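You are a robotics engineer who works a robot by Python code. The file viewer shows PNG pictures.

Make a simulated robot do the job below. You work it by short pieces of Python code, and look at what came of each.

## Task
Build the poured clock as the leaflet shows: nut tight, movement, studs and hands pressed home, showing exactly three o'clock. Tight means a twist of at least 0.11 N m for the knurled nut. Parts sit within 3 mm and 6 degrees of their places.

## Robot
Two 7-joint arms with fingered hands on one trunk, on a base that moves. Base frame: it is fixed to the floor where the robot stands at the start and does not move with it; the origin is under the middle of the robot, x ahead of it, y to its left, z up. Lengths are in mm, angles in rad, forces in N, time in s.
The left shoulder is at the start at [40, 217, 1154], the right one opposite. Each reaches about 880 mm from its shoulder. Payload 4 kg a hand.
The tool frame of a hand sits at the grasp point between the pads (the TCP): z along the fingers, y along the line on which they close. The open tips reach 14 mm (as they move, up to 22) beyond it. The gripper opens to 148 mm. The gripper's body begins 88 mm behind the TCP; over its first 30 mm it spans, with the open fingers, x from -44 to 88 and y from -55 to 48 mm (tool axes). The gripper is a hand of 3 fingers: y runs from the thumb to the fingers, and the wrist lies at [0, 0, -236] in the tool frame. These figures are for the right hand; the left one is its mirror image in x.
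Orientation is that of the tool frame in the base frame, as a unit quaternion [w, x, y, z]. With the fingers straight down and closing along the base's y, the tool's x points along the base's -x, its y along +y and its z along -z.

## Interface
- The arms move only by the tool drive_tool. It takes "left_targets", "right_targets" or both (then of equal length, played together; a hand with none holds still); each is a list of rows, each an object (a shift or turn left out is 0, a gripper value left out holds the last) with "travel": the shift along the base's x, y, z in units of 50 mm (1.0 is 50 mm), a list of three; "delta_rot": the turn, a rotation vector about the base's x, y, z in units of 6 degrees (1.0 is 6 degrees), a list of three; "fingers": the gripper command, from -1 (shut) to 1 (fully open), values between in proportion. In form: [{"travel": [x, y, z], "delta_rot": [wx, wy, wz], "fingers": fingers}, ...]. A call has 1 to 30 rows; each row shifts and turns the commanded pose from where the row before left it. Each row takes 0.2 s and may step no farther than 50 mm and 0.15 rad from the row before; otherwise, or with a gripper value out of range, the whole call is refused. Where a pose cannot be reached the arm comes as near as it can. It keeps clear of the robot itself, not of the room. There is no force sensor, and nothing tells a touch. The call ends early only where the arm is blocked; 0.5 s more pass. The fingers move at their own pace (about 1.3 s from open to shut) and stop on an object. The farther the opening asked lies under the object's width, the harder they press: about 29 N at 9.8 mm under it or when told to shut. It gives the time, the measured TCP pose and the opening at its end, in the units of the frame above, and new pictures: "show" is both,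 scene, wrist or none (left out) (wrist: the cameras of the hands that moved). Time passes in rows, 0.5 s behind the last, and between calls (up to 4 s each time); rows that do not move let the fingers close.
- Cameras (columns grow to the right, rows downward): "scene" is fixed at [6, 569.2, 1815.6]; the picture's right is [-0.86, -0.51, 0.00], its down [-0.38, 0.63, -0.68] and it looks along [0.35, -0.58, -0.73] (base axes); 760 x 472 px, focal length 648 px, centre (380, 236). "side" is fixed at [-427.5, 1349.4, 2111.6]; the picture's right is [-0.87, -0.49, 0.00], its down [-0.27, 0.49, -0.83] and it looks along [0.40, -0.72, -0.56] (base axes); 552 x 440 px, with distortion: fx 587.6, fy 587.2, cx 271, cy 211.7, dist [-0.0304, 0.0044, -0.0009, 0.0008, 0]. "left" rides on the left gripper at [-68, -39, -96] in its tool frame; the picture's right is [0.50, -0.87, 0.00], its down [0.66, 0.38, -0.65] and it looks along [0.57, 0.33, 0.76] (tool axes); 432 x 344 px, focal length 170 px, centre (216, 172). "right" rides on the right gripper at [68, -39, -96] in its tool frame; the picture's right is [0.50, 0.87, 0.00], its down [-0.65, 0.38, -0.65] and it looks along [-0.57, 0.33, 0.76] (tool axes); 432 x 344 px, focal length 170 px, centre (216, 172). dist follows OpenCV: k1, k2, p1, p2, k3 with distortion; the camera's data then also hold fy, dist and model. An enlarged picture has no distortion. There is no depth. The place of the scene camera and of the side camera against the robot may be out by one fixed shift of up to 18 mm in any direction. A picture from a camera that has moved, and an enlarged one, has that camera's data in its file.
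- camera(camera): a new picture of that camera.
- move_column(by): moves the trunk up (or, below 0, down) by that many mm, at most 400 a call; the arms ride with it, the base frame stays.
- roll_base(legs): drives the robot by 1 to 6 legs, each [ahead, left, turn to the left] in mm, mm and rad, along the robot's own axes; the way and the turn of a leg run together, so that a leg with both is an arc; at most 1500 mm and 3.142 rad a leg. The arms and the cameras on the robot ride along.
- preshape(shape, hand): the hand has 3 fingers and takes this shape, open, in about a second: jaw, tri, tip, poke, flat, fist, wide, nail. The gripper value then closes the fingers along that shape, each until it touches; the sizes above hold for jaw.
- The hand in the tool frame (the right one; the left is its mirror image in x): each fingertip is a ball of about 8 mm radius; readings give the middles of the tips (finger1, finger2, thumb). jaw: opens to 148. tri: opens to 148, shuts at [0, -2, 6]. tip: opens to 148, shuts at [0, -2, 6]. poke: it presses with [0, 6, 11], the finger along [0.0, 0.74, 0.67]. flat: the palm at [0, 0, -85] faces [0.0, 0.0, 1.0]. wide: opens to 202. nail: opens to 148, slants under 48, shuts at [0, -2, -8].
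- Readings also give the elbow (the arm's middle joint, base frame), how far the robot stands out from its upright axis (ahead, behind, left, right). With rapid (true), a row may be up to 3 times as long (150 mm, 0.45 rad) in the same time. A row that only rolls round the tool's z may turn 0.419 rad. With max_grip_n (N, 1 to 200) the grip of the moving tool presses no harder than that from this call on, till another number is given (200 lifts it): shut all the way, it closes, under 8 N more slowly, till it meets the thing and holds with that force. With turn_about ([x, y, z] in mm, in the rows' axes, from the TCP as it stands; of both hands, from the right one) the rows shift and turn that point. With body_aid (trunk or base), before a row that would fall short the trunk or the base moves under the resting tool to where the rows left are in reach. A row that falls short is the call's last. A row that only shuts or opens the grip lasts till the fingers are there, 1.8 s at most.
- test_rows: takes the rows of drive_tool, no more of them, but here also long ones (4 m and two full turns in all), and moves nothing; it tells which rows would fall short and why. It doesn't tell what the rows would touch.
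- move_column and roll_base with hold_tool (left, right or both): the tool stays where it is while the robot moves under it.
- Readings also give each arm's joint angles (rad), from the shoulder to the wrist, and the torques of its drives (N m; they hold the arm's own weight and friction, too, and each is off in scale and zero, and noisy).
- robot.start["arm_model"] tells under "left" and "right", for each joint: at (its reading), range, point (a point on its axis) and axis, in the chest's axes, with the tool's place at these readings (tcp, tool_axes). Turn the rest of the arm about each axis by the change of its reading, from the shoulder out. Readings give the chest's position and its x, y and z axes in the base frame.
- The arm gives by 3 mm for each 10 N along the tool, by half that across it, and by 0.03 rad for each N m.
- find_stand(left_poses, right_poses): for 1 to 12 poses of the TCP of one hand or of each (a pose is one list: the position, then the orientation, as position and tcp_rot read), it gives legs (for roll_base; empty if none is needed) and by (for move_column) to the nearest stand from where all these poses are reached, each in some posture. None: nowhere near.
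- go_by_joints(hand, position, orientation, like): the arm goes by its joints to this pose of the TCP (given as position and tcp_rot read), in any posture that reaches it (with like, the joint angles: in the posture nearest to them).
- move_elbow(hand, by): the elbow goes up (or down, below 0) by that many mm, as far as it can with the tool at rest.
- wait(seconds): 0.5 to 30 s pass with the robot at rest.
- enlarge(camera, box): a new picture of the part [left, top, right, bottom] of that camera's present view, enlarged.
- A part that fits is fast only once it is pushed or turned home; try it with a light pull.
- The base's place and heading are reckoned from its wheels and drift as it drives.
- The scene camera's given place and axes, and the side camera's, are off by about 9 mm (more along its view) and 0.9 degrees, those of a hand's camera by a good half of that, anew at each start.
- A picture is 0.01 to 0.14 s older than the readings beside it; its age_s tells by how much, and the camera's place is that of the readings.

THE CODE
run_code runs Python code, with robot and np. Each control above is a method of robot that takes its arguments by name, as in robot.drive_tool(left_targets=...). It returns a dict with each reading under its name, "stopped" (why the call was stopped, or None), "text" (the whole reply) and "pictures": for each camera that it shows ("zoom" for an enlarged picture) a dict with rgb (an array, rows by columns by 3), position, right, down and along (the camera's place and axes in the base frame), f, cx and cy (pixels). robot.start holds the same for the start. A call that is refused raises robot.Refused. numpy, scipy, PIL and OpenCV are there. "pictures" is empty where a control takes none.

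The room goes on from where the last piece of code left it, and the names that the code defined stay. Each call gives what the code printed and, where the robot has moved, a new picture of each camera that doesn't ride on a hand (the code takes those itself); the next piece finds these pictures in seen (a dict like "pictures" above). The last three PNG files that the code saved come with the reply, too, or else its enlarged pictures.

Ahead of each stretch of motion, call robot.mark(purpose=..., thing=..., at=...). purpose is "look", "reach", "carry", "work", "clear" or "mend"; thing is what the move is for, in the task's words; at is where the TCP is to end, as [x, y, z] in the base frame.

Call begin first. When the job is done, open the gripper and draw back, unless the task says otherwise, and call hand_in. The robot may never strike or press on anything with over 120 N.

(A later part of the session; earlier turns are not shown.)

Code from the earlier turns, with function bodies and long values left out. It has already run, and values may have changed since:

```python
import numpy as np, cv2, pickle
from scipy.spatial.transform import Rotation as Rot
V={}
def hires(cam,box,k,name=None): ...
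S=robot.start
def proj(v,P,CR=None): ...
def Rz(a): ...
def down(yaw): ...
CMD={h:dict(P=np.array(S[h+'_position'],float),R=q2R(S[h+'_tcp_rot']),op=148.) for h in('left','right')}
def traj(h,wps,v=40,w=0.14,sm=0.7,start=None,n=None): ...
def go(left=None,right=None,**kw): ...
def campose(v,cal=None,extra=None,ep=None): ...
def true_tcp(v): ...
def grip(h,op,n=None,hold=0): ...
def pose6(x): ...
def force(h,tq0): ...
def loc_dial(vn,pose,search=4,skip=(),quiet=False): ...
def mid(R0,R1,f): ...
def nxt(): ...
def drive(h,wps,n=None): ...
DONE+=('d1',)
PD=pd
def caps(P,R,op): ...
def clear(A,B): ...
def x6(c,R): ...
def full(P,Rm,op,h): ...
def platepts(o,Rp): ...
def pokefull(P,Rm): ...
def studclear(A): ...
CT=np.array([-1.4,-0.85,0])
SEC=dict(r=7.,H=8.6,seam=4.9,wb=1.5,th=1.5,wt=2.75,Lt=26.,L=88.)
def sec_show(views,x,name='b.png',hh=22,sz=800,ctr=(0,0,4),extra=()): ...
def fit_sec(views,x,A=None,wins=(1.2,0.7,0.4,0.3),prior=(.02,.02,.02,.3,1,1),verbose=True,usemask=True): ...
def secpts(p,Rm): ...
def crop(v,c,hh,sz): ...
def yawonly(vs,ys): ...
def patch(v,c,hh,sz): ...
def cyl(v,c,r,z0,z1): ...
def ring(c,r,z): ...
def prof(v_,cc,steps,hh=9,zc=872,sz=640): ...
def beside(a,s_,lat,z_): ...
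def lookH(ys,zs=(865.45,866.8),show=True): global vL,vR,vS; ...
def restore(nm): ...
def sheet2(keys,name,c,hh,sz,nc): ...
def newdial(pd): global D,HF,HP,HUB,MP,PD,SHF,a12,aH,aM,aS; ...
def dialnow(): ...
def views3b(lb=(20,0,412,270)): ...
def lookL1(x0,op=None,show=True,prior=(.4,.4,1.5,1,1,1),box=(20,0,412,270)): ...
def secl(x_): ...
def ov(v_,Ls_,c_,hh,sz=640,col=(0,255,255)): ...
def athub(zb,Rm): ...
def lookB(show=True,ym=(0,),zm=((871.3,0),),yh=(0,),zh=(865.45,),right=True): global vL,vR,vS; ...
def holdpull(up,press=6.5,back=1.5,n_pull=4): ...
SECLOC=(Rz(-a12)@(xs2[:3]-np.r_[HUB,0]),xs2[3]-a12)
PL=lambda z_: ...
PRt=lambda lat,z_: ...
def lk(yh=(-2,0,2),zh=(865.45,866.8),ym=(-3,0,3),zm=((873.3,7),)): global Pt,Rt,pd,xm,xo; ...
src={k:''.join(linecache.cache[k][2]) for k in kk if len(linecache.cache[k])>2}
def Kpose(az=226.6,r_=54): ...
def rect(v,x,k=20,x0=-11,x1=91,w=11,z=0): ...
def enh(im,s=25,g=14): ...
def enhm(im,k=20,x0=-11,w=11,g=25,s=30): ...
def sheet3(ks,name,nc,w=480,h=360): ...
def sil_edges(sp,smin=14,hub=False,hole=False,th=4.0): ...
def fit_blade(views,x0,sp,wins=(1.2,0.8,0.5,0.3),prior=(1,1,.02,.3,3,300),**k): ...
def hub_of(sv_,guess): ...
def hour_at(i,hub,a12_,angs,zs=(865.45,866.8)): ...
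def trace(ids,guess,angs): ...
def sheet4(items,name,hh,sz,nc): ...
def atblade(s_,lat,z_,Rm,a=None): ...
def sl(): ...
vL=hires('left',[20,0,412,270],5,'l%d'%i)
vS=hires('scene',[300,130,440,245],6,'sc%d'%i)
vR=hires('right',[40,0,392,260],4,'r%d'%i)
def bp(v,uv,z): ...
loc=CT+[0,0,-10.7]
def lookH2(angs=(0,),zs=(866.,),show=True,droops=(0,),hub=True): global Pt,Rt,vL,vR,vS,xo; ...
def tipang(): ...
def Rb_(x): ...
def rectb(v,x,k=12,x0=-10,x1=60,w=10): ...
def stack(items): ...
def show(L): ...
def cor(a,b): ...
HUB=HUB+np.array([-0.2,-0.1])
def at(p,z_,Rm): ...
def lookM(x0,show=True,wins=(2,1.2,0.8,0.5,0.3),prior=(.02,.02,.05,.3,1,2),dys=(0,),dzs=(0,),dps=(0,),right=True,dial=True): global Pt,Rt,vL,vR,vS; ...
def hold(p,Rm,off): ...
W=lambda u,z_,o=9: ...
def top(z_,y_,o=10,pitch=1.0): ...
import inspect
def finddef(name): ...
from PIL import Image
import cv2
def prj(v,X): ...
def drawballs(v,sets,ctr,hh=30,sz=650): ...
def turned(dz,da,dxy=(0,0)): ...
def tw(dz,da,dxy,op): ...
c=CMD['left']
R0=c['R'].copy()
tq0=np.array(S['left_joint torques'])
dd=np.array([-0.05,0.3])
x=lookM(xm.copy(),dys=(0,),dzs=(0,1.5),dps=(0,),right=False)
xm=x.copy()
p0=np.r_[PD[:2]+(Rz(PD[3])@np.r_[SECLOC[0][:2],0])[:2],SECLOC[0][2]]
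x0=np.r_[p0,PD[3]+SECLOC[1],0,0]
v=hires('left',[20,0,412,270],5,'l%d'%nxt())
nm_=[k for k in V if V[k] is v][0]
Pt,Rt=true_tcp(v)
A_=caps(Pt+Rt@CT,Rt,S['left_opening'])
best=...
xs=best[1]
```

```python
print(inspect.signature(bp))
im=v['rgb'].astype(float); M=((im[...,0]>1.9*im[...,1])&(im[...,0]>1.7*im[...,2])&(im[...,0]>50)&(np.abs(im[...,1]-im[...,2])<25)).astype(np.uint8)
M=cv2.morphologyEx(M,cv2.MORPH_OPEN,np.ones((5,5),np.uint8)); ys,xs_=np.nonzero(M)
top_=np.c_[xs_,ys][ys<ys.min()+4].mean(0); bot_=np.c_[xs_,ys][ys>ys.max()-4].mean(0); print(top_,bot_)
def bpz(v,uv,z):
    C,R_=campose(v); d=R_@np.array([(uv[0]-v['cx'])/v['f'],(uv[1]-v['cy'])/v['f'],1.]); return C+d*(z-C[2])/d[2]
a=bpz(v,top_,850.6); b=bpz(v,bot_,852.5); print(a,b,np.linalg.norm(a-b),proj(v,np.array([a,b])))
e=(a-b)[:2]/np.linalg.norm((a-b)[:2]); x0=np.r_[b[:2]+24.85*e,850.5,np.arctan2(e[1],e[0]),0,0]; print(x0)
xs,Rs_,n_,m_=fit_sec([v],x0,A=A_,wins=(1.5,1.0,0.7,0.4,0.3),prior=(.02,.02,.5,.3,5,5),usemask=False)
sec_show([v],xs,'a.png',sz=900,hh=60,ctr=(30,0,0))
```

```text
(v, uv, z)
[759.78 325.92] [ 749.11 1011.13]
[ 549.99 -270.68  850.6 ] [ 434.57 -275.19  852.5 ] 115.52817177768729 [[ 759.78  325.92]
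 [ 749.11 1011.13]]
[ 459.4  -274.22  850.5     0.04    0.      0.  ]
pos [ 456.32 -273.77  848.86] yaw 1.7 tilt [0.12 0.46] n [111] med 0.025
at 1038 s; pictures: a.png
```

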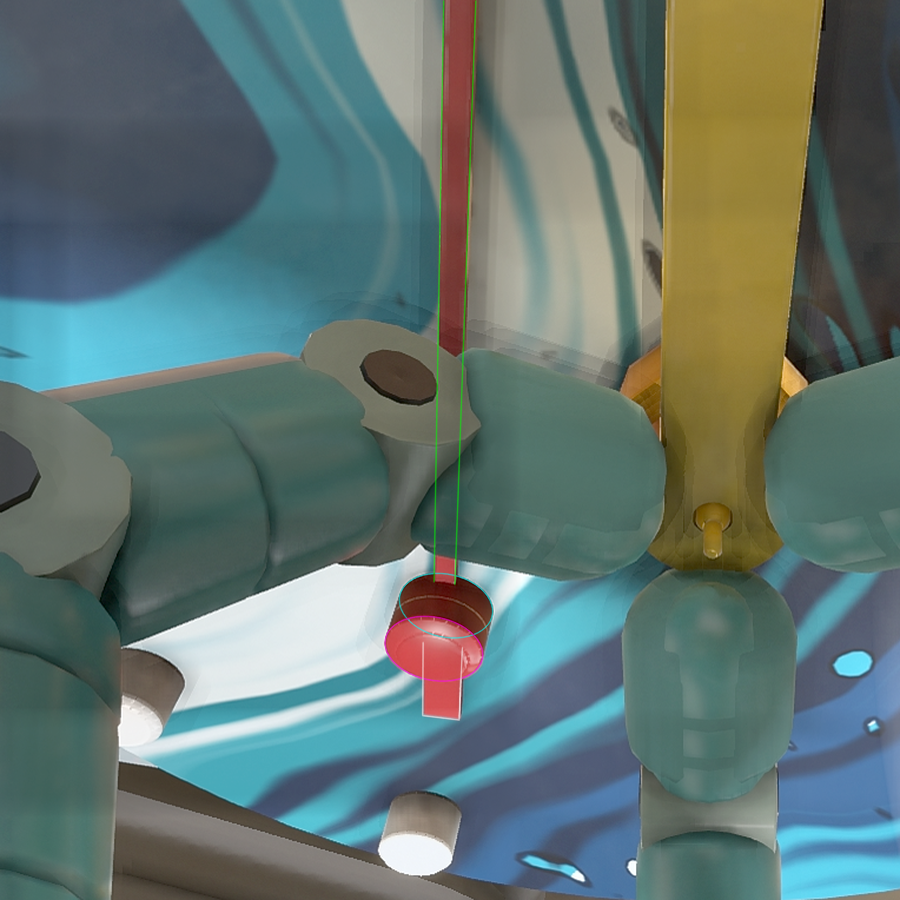

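```python
xs,Rs_,n_,m_=fit_sec([v],np.r_[458.1,-274.0,850.47,xs[3],0,0],A=A_,wins=(0.7,0.4,0.3),prior=(.02,.02,20,.3,20,20),usemask=False)
c=CMD['left']; dL0=np.array([0.5,-0.9,0.4]); dRl=c['R']@Rt.T; print(np.degrees(Rot.from_matrix(dRl).as_rotvec()))
RS=Rz(xs[3])@down(0); Pg=xs[:3]-RS@(CT+[0,0,-2.0])
w=[dict(P=c['P']+[0,0,0.5],R=c['R'],op=21,v=3),dict(P=c['P']+[0,0,13],R=c['R'],op=24,v=7),dict(P=np.r_[0.6*c['P'][:2]+0.4*Pg[:2],c['P'][2]+19],R=dRl@mid(Rt,RS,0.45),op=26,v=14),dict(P=Pg+dL0+[2,-1.5,24],R=dRl@RS,op=26,v=14),dict(P=Pg+dL0+[0,0,6],v=7)]
tL=traj('left',w,sm=0.5)
PM=platepts(xm[:3],Rz(xm[3])); 
PINo=(np.array([[*HUB,876.3],[*HUB,874.]]),np.array([1.,1.5]))
SP=secpts(xs[:3],Rz(xs[3])); CAP=(np.array([xs[:3]+[0,0,2.]]),np.array([7.5]))
RHp=pokefull(CMD['right']['P'],CMD['right']['R']) if False else None
for nm,fn in (('minute',lambda A:clear(A,PM)),('pin',lambda A:clear(A,PINo)),('cap',lambda A:clear(A,CAP)),('studs',studclear)):
    print(nm,[round(fn(caps(p['P']-dL0+dRl.T@p['R']@CT,dRl.T@p['R'],p['op'])),1) for p in tL])
print('final studs',studclear(caps(Pg+RS@CT,RS,24)), [p['op'] for p in tL]); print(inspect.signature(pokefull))
```

```text
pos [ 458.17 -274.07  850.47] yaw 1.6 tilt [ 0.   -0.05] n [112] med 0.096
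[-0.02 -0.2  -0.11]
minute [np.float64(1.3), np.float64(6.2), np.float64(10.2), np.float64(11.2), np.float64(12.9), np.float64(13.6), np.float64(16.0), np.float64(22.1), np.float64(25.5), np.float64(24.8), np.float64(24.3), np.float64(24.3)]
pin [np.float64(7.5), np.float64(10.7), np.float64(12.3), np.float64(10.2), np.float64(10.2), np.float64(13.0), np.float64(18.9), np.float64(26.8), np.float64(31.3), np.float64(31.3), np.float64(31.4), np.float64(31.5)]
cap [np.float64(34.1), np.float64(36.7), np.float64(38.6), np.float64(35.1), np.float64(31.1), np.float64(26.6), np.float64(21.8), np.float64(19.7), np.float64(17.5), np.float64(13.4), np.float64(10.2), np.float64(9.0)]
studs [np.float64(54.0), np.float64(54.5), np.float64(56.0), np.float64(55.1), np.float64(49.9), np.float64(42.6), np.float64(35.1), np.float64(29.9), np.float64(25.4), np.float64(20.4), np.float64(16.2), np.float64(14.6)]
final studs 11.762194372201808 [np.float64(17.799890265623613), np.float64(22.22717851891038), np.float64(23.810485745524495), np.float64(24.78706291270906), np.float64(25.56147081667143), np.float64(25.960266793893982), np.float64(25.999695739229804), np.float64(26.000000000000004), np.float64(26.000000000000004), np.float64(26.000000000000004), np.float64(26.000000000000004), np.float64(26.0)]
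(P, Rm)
at 1038 s; pictures: none, as the robot has not moved
```

```python
st=dict(P=c['P']+[0,0,-0.2],R=c['R'],op=22)
tL=[dict(P=c['P']+[0,0,-0.2],R=c['R'],op=19),st]+traj('left',w[1:],sm=0.5,start=st)
RHp=pokefull(CMD['right']['P'],CMD['right']['R'])
cl=[round(float(clear(full(p['P'],p['R'],p['op'],'left'),RHp))) for p in tL]; print(cl)
c2=[round(float(clear(caps(p['P']-dL0+dRl.T@p['R']@CT,dRl.T@p['R'],p['op']),PINo)),1) for p in tL]; print(c2,[round(float(p['op'])) for p in tL],[np.round(p['P']-c['P'],1).tolist() for p in tL[:6]])
assert min(cl)>15 and min(c2)>4
robot.mark(purpose='reach',thing='second hand',at=(Pg+dL0).tolist())
go(left=tL,max_grip_n=4)
v,x,R,Pt,Rt=lookL1(xs.copy(),prior=(.02,.02,.3,1,3,3))
vs=hires('scene',[320,130,450,250],6,'sc%d'%nxt()); Image.fromarray(vs['rgb']).save('b.png')
```

```text
[55, 53, 53, 53, 54, 56, 62, 71, 82, 82, 81, 81, 80]
[7.8, 9.3, 10.0, 11.9, 11.6, 9.7, 11.7, 16.6, 24.7, 30.9, 31.3, 31.3, 31.5] [19, 22, 22, 23, 24, 25, 26, 26, 26, 26, 26, 26, 26] [[0.0, 0.0, -0.2], [0.0, 0.0, -0.2], [-0.0, 0.0, 2.6], [-0.2, 0.2, 8.9], [-3.7, 2.7, 13.9], [-10.9, 8.1, 16.6]]
l466 n 7 med 0.09 max 0.21 e [-2.16  0.49 -0.6   0.16  3.78 -0.47]
n 151 med 0.057 base [ 457.04 -273.63  848.55] -hub [-44.74  31.71] from 12 10.58 tilt [0.39 0.63] | in tool [-0.85 -1.68  5.96] cmd-true [ 1.1  -2.17  0.35] op 26.3
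at 1041 s; pictures: scene, side, a.png, b.png
```

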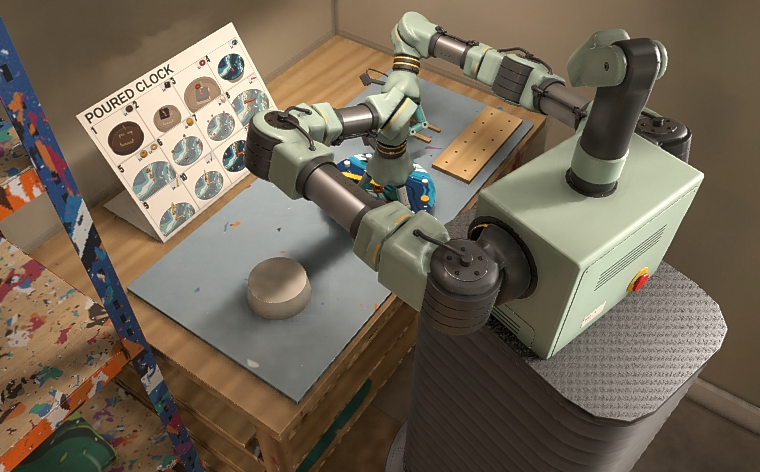

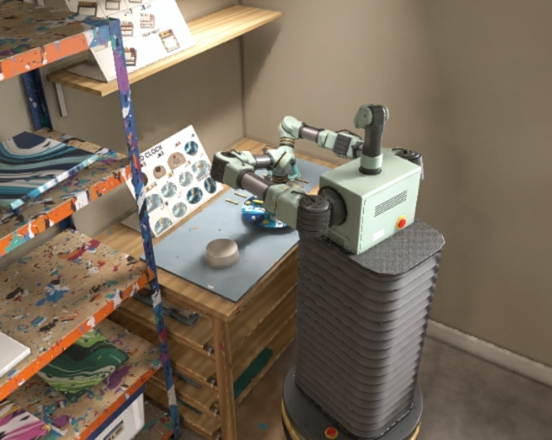

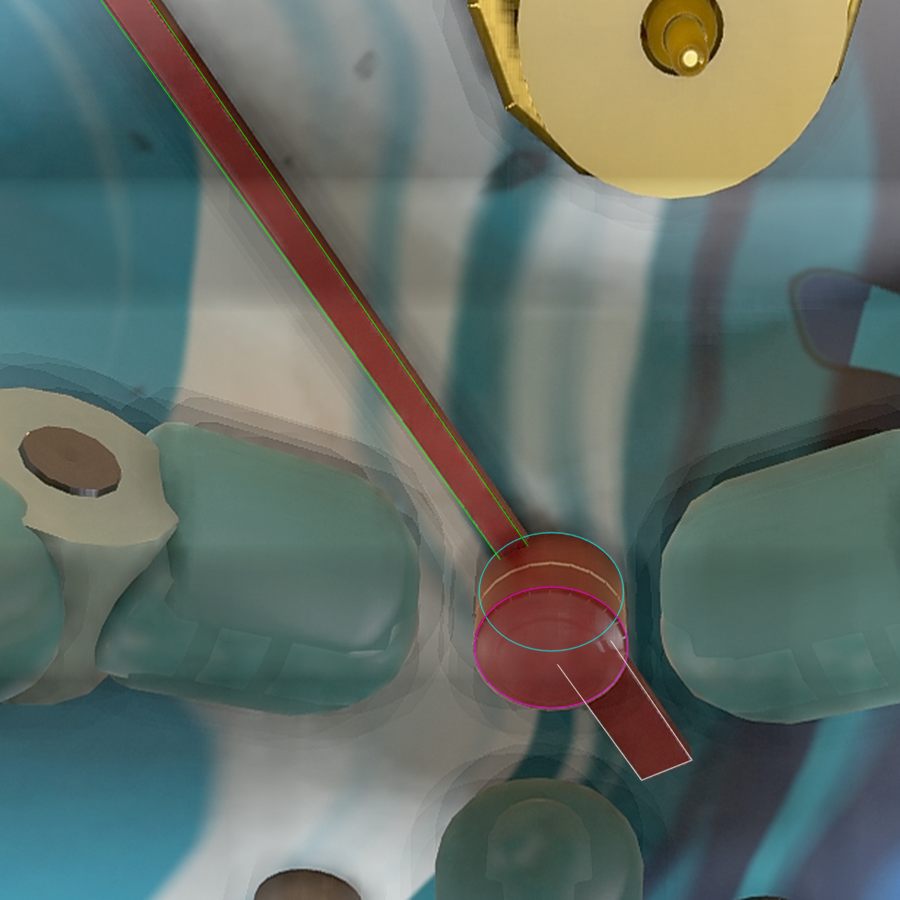

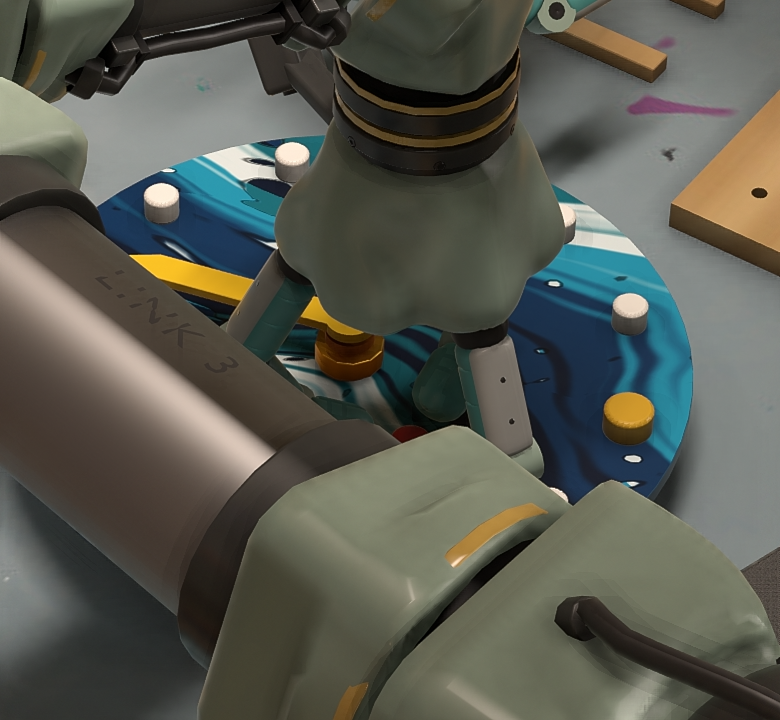

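```python
xx,Rr_,n_,m_=fit_sec([v],np.r_[458.2,-274.2,850.47,x[3],0,0],A=caps(Pt+Rt@CT,Rt,26),wins=(0.8,0.5,0.3),prior=(.02,.02,20,.3,20,20),usemask=False)
c=CMD['left']; it=Rt.T@(xx[:3]-Pt); e=Rt@(it-(CT+[0,0,-2.0])); print(it,e)
e[2]=max(e[2],-6.0)+0.3
robot.mark(purpose='reach',thing='second hand',at=(c['P']+e).tolist())
drive('left',[dict(P=c['P']+[e[0],e[1],e[2]*u],R=c['R'],op=o) for u,o in ((0.35,25),(0.72,23),(1.0,19))],n=4)
grip('left',0,n=4,hold=1); print(S['left_opening'],S['left_fingertips'])
c=CMD['left']
robot.mark(purpose='carry',thing='second hand',at=[float(HUB[0]),float(HUB[1]),872.])
drive('left',[dict(P=c['P']+[0,0,z_],R=c['R'],op=0) for z_ in (1.5,4.5,9,15,22,28,32)])
x0=xx.copy(); x0[2]+=32.5
v,x,R,Pt,Rt=lookL1(x0,prior=(.05,.05,.05,1,1,1)); print(Rot.from_matrix(Rt.T@R@down(0)).as_euler('xyz',degrees=True),S['left_fingertips'])
```

```text
pos [ 458.34 -274.24  850.47] yaw 1.4 tilt [ 0.09 -0.79] n [125] med 0.053
[-2.13 -2.31  4.04] [ 0.77 -1.43 -6.05]
10.3 [[-11.4, 6.2, -8.1], [10.8, 7.2, -7.8], [-0.5, -13.0, -8.5]]
l468 n 11 med 0.03 max 0.06 e [-0.12  0.77  0.1  -0.01  0.69 -0.8 ]
n 75 med 0.054 base [ 455.49 -273.27  878.8 ] -hub [-46.3   32.07] from 12 12.60 tilt [-1.54  1.08] | in tool [1.82 0.32 2.12] cmd-true [ 0.7  -2.03  0.25] op 10.5
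[1.75 1.25 1.65] [[-11.4, 6.2, -8.1], [10.8, 7.2, -7.8], [-0.5, -13.0, -8.5]]
at 1045 s; pictures: scene, side, a.png
```

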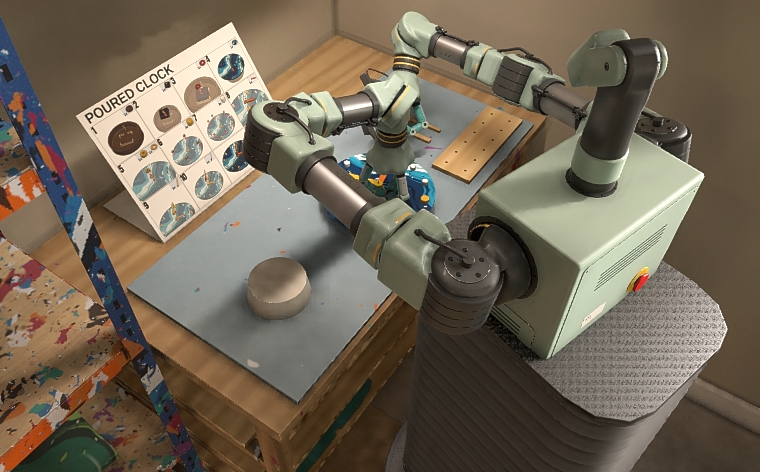

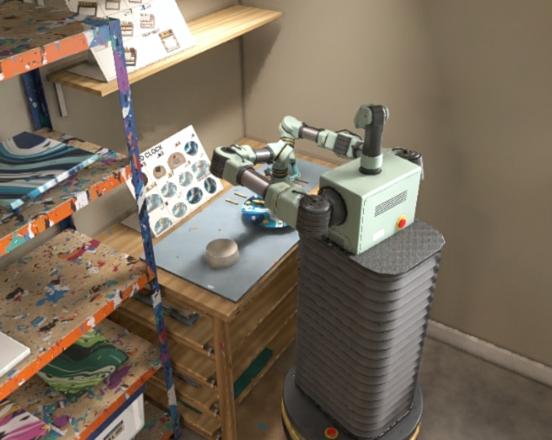

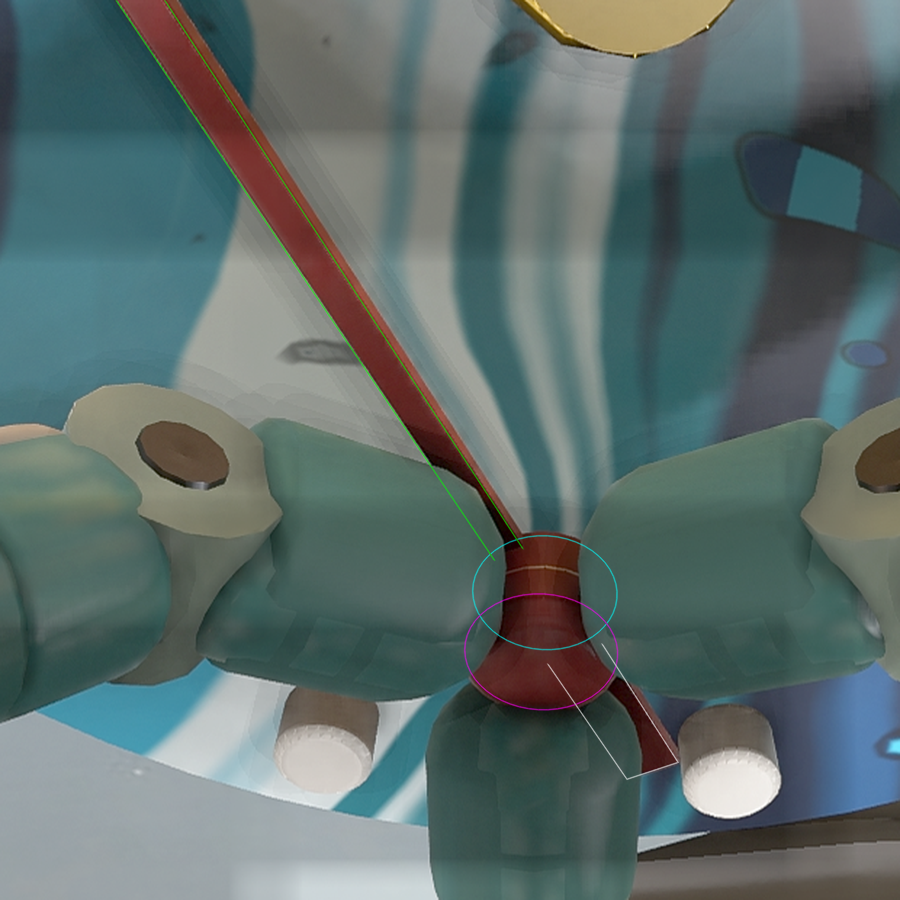

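```python
xs2,R,n_,m_=fit_sec([v],x6(Pt+Rt@np.array([-1.1,-1.3,-2.0]),R),A=None,wins=(0.8,0.5,0.3),prior=(.05,.05,20,1,1,1),usemask=True)
LOC=(Rt.T@(xs2[:3]-Pt),Rt.T@R); print(LOC[0],Rot.from_matrix(LOC[1]@down(0)).as_euler('xyz',degrees=True))
c=CMD['left']; dRl=c['R']@Rt.T; a12r=np.radians(12.25)
Rset=Rz(a12r)@LOC[1].T; dL0=np.array([0.6,-1.2,0.3])
Pp=np.r_[HUB+[0.2,0.1],879.6]-Rset@LOC[0]
w=[dict(P=np.r_[(c['P'][:2]+Pp[:2])/2,c['P'][2]+2],R=dRl@mid(Rt,Rset,0.6),op=0,v=12),dict(P=Pp+dL0+[0,0,4],R=dRl@Rset,op=0,v=9),dict(P=Pp+dL0,v=2)]
tL=traj('left',w,sm=0.55)
PIN=(np.r_[PM[0],PINo[0]],np.r_[PM[1],PINo[1]])
c1=[round(float(clear(caps(p['P']-dL0+dRl.T@p['R']@CT,dRl.T@p['R'],11),PIN)),1) for p in tL]; print(c1,[round(float(p['P'][2]),1) for p in tL])
assert min(c1)>2.5
robot.mark(purpose='carry',thing='second hand',at=(Pp+dL0).tolist())
go(left=tL,max_grip_n=4)
def lookS(x0,show=True,prior=(.02,.02,.02,.5,1,1),right=False,wins=(1.2,0.8,0.5,0.3)):
    global vL,vS,vR,Pt,Rt
    i=nxt(); vL=hires('left',[20,0,412,270],5,'l%d'%i); loc_dial('l%d'%i,PD,skip=DONE); Pt,Rt=true_tcp(vL)
    vS=hires('scene',[335,155,415,205],6,'sc%d'%i); vs=[vL,vS]
    if right: vR=hires('right',[60,0,340,200],5,'r%d'%i); loc_dial('r%d'%i,PD,skip=DONE); vs.append(vR)
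    x,R,n_,m_=fit_sec(vs,x0,A=caps(Pt+Rt@CT,Rt,S['left_opening']),wins=wins,prior=prior,usemask=S['left_opening']<14)
    print('base-hub',x[:2]-HUB,'z %.2f'%x[2],'from12 %.2f'%np.degrees(a12r-x[3]),'tilt own',np.degrees(Rz(-x[3])@np.r_[x[4:],0])[:2],'| in tool',Rt.T@(x[:3]-Pt),'cmd-true',CMD['left']['P']-Pt,'op',S['left_opening'],'t',S['t'])
    if show: sec_show(vs,x,'a.png',sz=800,hh=20,ctr=(2,0,0),extra=[(np.r_[HUB,877.3],0.8),(np.r_[HUB,872.3],1.8),(np.r_[HUB,871.4],9)])
    return x,R
x,R=lookS(np.r_[HUB+[0.2,0.1],879.6,a12r,0,0])
```

```text
pos [ 458.55 -274.58  882.92] yaw -1.3 tilt [ 2.18 -1.15] n [56] med 0.049
[-1.21 -1.05 -2.  ] [-2.   -0.93  2.72]
[30.1, 23.0, 16.7, 12.1, 9.8, 10.6, 10.1, 8.5, 7.8] [881.5, 882.3, 882.9, 882.8, 882.3, 881.7, 880.2, 878.6, 877.9]
l469 n 17 med 0.10 max 0.58 e [-0.61 -0.05  0.14 -2.26  0.75  0.46]
pos [ 501.81 -305.17  879.9 ] yaw 11.5 tilt [-1.48 -0.69] n [35, 26] med 0.073
base-hub [0.03 0.18] z 879.90 from12 0.71 tilt own [-1.58 -0.38] | in tool [-1.04 -1.3  -1.58] cmd-true [ 0.67 -1.57 -0.41] op 10.5 t 1047.3
at 1047 s; pictures: scene, side, a.png
```

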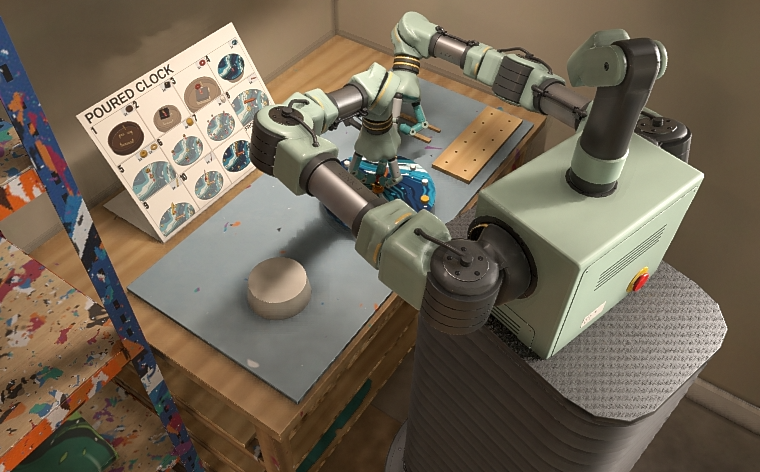

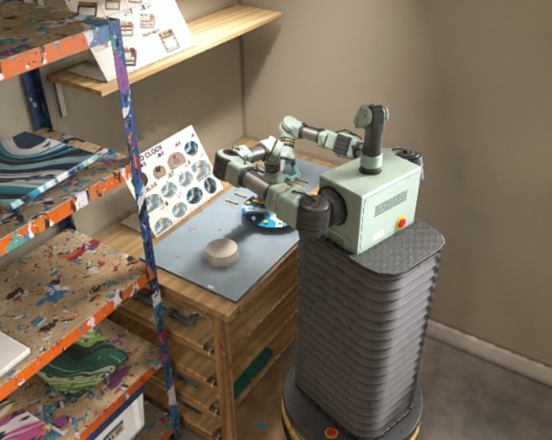

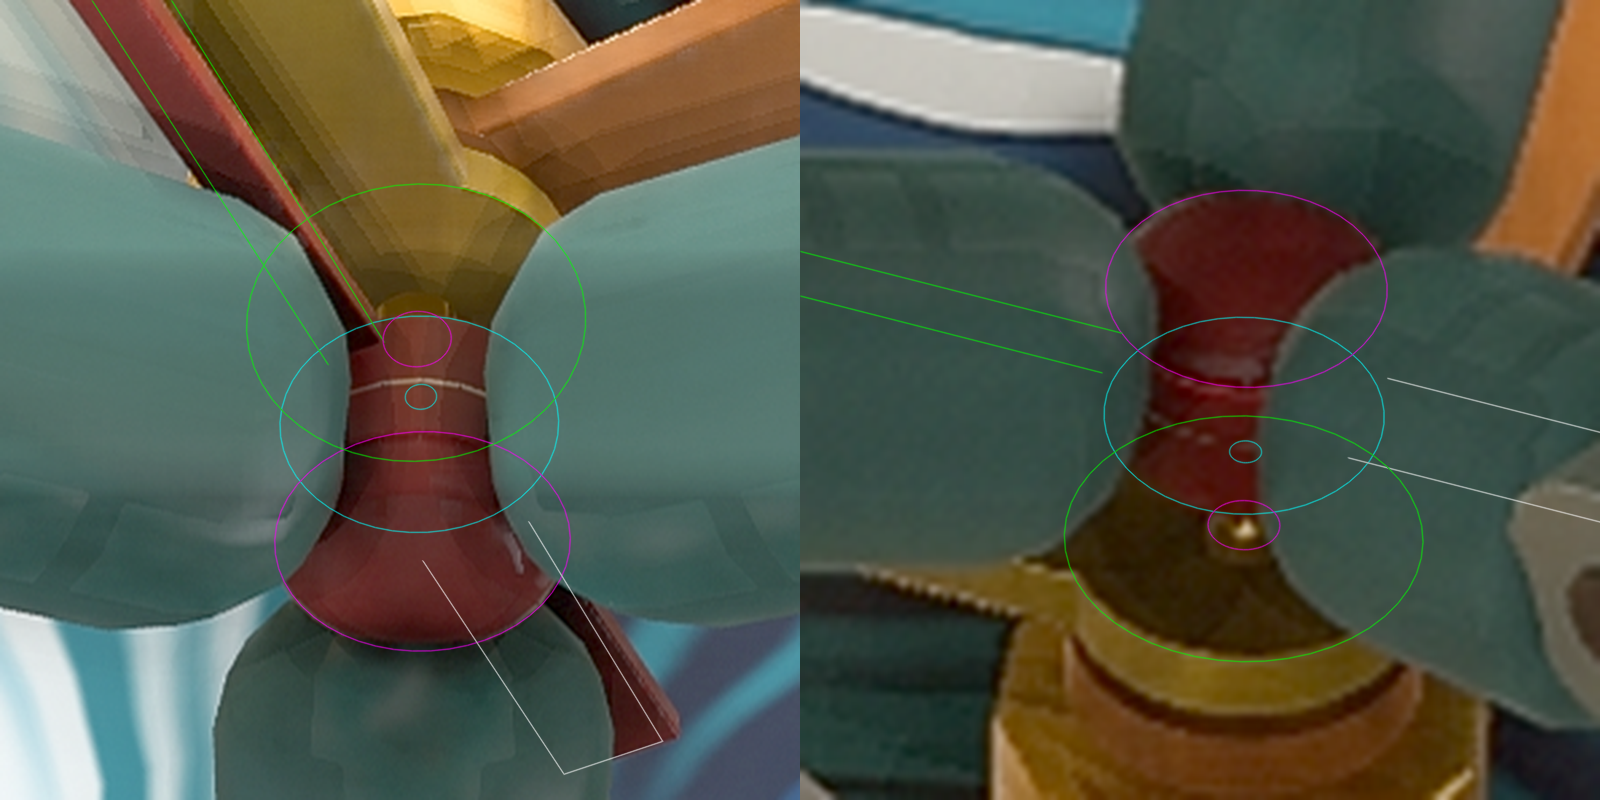

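```python
A_=caps(Pt+Rt@CT,Rt,S['left_opening']); out=[]
for y0 in (-1,0,1,2,3,4):
    for p0 in (-1.5,1.0):
        xi=x.copy(); xi[3]+=np.radians(y0); xi[4:]=(Rz(xi[3])@np.radians([0,p0,0]))[:2]
        xx,RR_,n_,m_=fit_sec([vL,vS],xi,A=A_,wins=(0.8,0.5,0.3,0.25),prior=(.02,.02,.02,.5,1,1),usemask=True,verbose=False)
        out.append(((m_+.02)/n_**2,xx,n_,m_))
out.sort(key=lambda o:o[0])
for o in out[:6]: print(o[2],round(o[3],3),o[1][:2]-HUB,round(o[1][2],2),round(np.degrees(a12r-o[1][3]),2),np.degrees(Rz(-o[1][3])@np.r_[o[1][4:],0])[:2])
x=out[0][1]; R=pose6(x)
sec_show([vL,vS],x,'a.png',sz=800,hh=20,ctr=(2,0,0))
sec_show([vL],x,'b.png',sz=1100,hh=75,ctr=(40,0,0))
```

```text
94 0.077 [-0.07  0.16] 879.84 -1.48 [-1.25 -0.04]
92 0.078 [-0.07  0.16] 879.83 -1.48 [-1.23 -0.03]
90 0.083 [-0.04  0.16] 879.87 -1.46 [-1.48 -0.09]
91 0.087 [-0.03  0.15] 879.87 -1.48 [-1.45 -0.06]
75 0.063 [0.06 0.35] 879.99 -2.13 [-1.14 -0.09]
74 0.062 [0.04 0.36] 879.99 -2.11 [-1.08 -0.1 ]
at 1047 s; pictures: a.png, b.png
```

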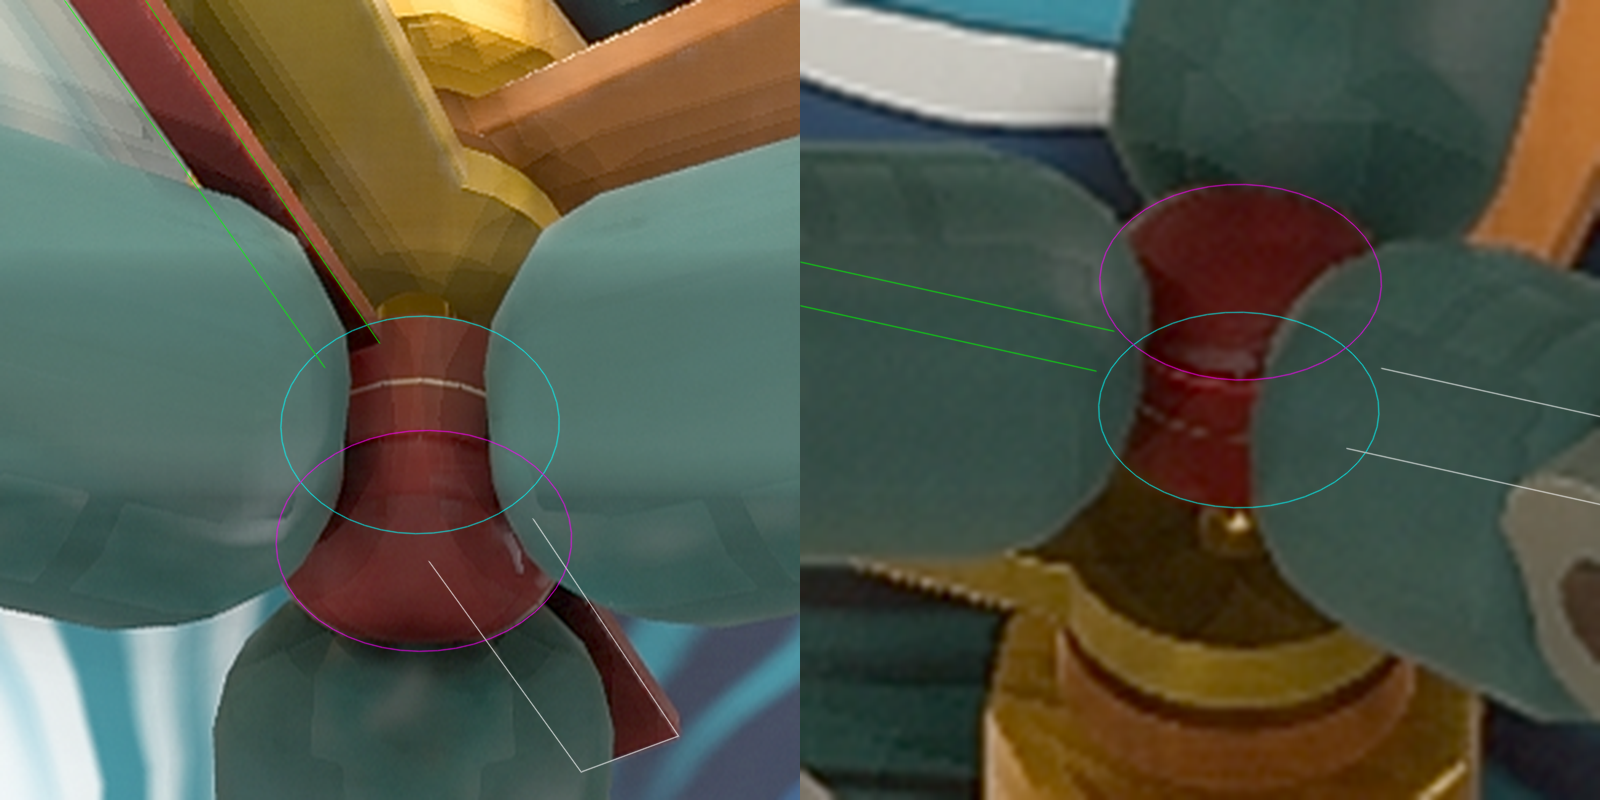

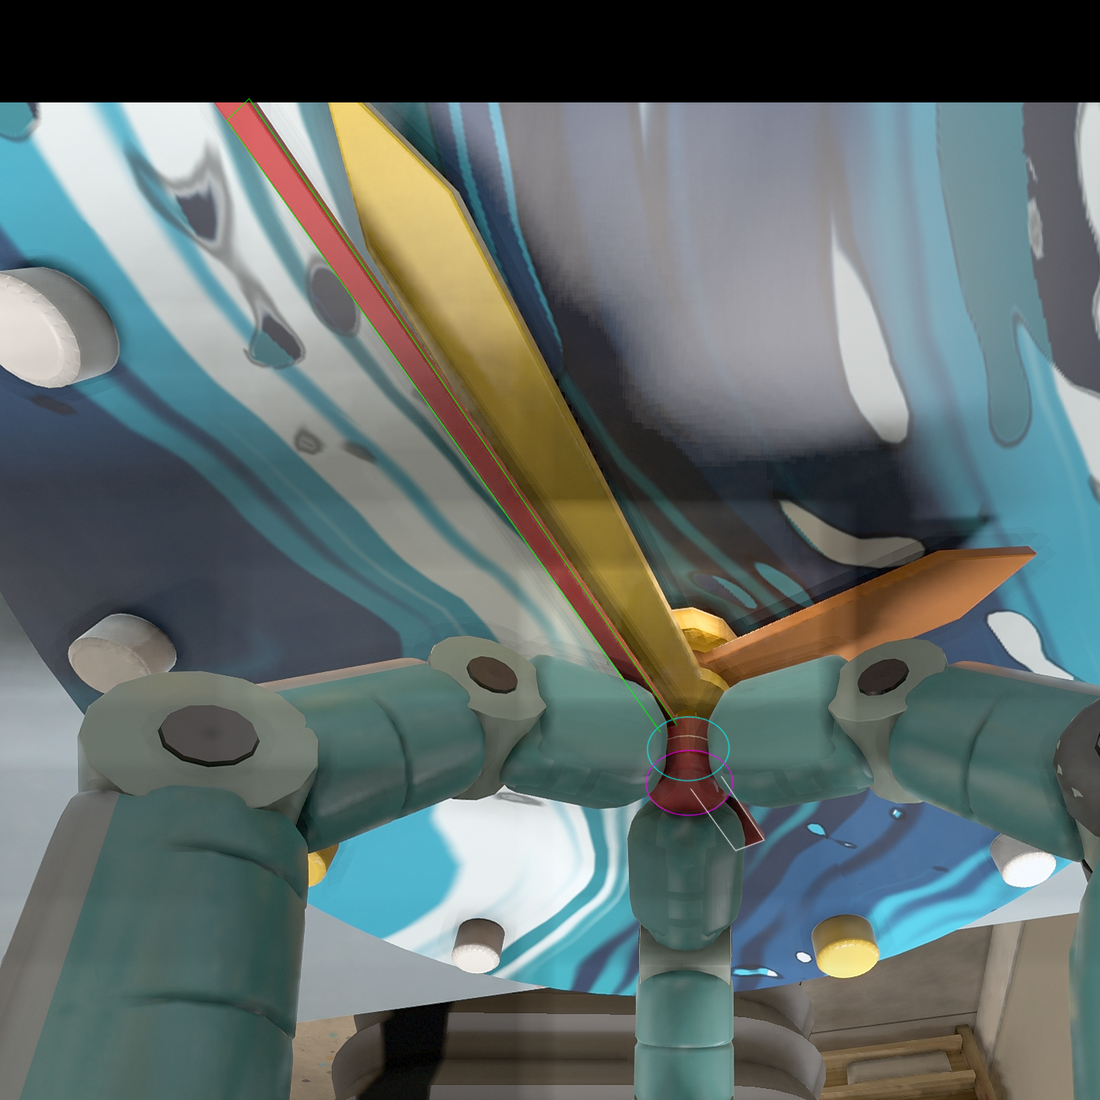

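```python
i=nxt(); vR=hires('right',[60,0,340,200],5,'r%d'%i); loc_dial('r%d'%i,PD,skip=DONE)
vS=hires('scene',[320,145,415,205],6,'sc%d'%i)
xx,RR_,n_,m_=fit_sec([vL,vS,vR],x,A=A_,wins=(1.5,0.8,0.5,0.3,0.25),prior=(.02,.02,.02,.5,1,1),usemask=True)
print(xx[:2]-HUB,xx[2],np.degrees(a12r-xx[3]),np.degrees(Rz(-xx[3])@np.r_[xx[4:],0])[:2])
sec_show([vS,vR],xx,'a.png',sz=950,hh=60,ctr=(35,0,0))
```

```text
r470 n 25 med 0.04 max 1.54 e [-0.83  2.74  1.43 -0.97  1.36 -0.65]
pos [ 501.38 -305.17  879.64] yaw 13.8 tilt [-0.3   0.14] n [63, 28, 31] med 0.057
[-0.41  0.17] 879.6381027979769 -1.573128860593549 [-0.26  0.21]
at 1047 s; pictures: a.png
```

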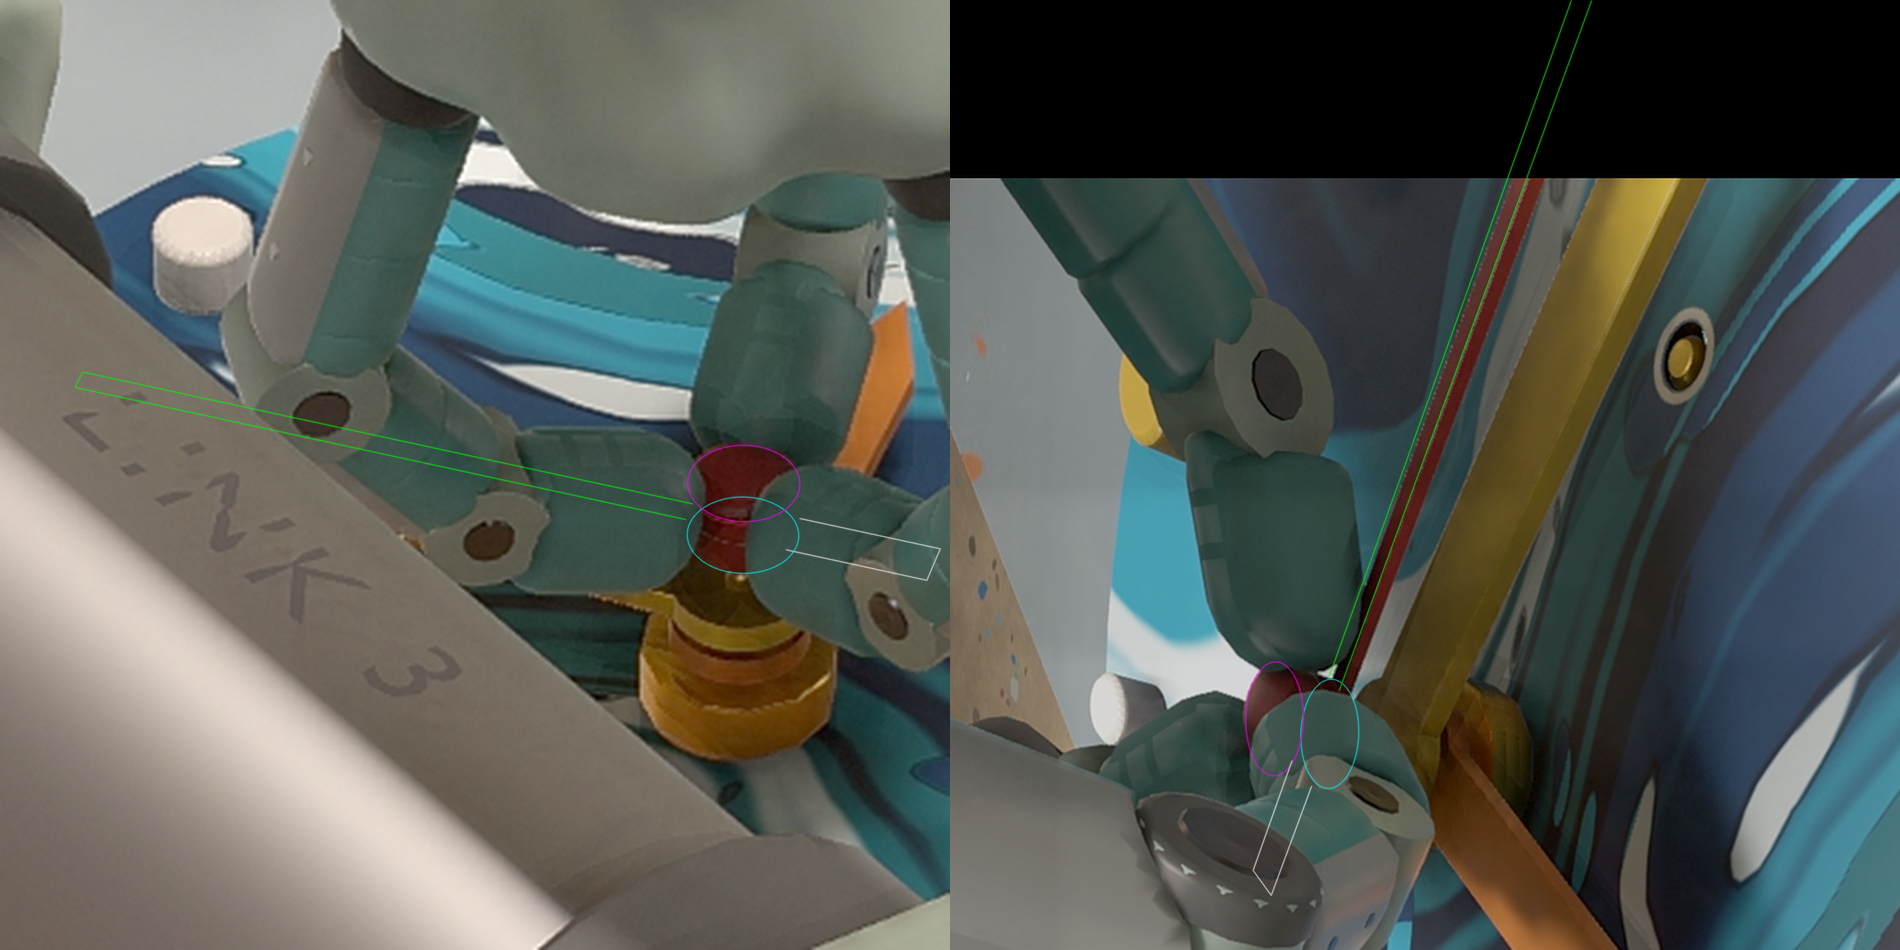

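```python
xb=np.r_[HUB+[-0.15,0.16],879.8,xx[3],0,0]
c=CMD['left']; lb=Rt.T@(xb[:3]-Pt); R0=c['R'].copy(); b0=c['P']+R0@lb; tq0=np.array(S['left_joint torques'])
def ts(dz,da,dxy,op=0):
    R_=Rz(np.radians(da))@R0; return dict(P=b0+np.r_[dxy,dz]-R_@lb,R=R_,op=op)
dd=np.array([0.33,-0.02])
robot.mark(purpose='carry',thing='second hand',at=ts(-6.5,-1.5,dd)['P'].tolist())
drive('left',[ts(-0.7,-1.0,dd),ts(-1.5,-1.5,dd),ts(-2.3,-1.5,dd),ts(-3.1,-1.5,dd),ts(-4.0,-1.5,dd)],n=4)
print(force('left',tq0),S['left_fingertips'])
def lookS(x0,show=True,prior=(.02,.02,.02,.5,1,1),right=True,wins=(1.2,0.8,0.5,0.3),dys=(-1.5,0,1.5),dzs=(0,),dps=(0,)):
    global vL,vS,vR,Pt,Rt
    i=nxt(); vL=hires('left',[20,0,412,270],5,'l%d'%i); loc_dial('l%d'%i,PD,skip=DONE); Pt,Rt=true_tcp(vL)
    vS=hires('scene',[320,145,415,205],6,'sc%d'%i); vs=[vL,vS]
    if right: vR=hires('right',[60,0,340,200],5,'r%d'%i); loc_dial('r%d'%i,PD,skip=DONE,quiet=True); vs.append(vR)
    A=caps(Pt+Rt@CT,Rt,S['left_opening']); out=[]
    for y0 in dys:
      for z0 in dzs:
        for p0 in dps:
            xi=np.array(x0,float); xi[3]+=np.radians(y0); xi[2]+=z0; xi[4:]+=(Rz(xi[3])@np.radians([0,p0,0]))[:2]
            try: x,R,n_,m_=fit_sec(vs,xi,A=A,wins=wins,prior=prior,usemask=9<S['left_opening']<12,verbose=False); out.append(((m_+.03)/n_**2,x,n_,m_))
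            except Exception as e: pass
    out.sort(key=lambda o:o[0])
    for o in out[:3]: x=o[1]; print(o[2],'%.3f'%o[3],'base-hub',x[:2]-HUB,'z %.2f'%x[2],'from12 %.2f'%np.degrees(a12r-x[3]),'roll,droop',np.degrees(Rz(-x[3])@np.r_[x[4:],0])[:2])
    x=out[0][1]; R=pose6(x)
    print('in tool',Rt.T@(x[:3]-Pt),'grip centre-hub',(Pt+Rt@loc)[:2]-HUB,'ball z %.2f'%(Pt+Rt@loc)[2],'cmd-true',CMD['left']['P']-Pt,'op',S['left_opening'],'t',S['t'])
    if show: sec_show(vs,x,'a.png',sz=650,hh=20,ctr=(2,0,2),extra=[(np.r_[HUB+[.17,.12],871.4],9)]); sec_show([vL]+vs[2:],x,'b.png',sz=800,hh=62,ctr=(35,0,0))
    return x,R
x,R=lookS(np.r_[HUB+[0.2,0.1],875.8,a12r,0,0],dzs=(0,1.3))
```

```text
[-0.46  0.35  0.19] [[-11.4, 6.2, -8.1], [12.2, 5.3, -7.7], [-0.5, -13.0, -8.5]]
l471 n 19 med 0.10 max 0.59 e [ 0.51  0.96  0.27 -1.76  1.85  0.21]
124 0.062 base-hub [0.15 0.17] z 876.11 from12 -0.47 roll,droop [-0.86  2.08]
125 0.066 base-hub [0.15 0.17] z 876.10 from12 -0.45 roll,droop [-0.83  2.04]
97 0.072 base-hub [0.91 0.27] z 876.20 from12 0.74 roll,droop [-1.47 -1.2 ]
in tool [-0.24 -1.28 -1.39] grip centre-hub [1.28 1.22] ball z 885.37 cmd-true [ 0.1  -1.77 -0.79] op 10.6 t 1048.5
at 1049 s; pictures: scene, side, a.png, b.png
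```

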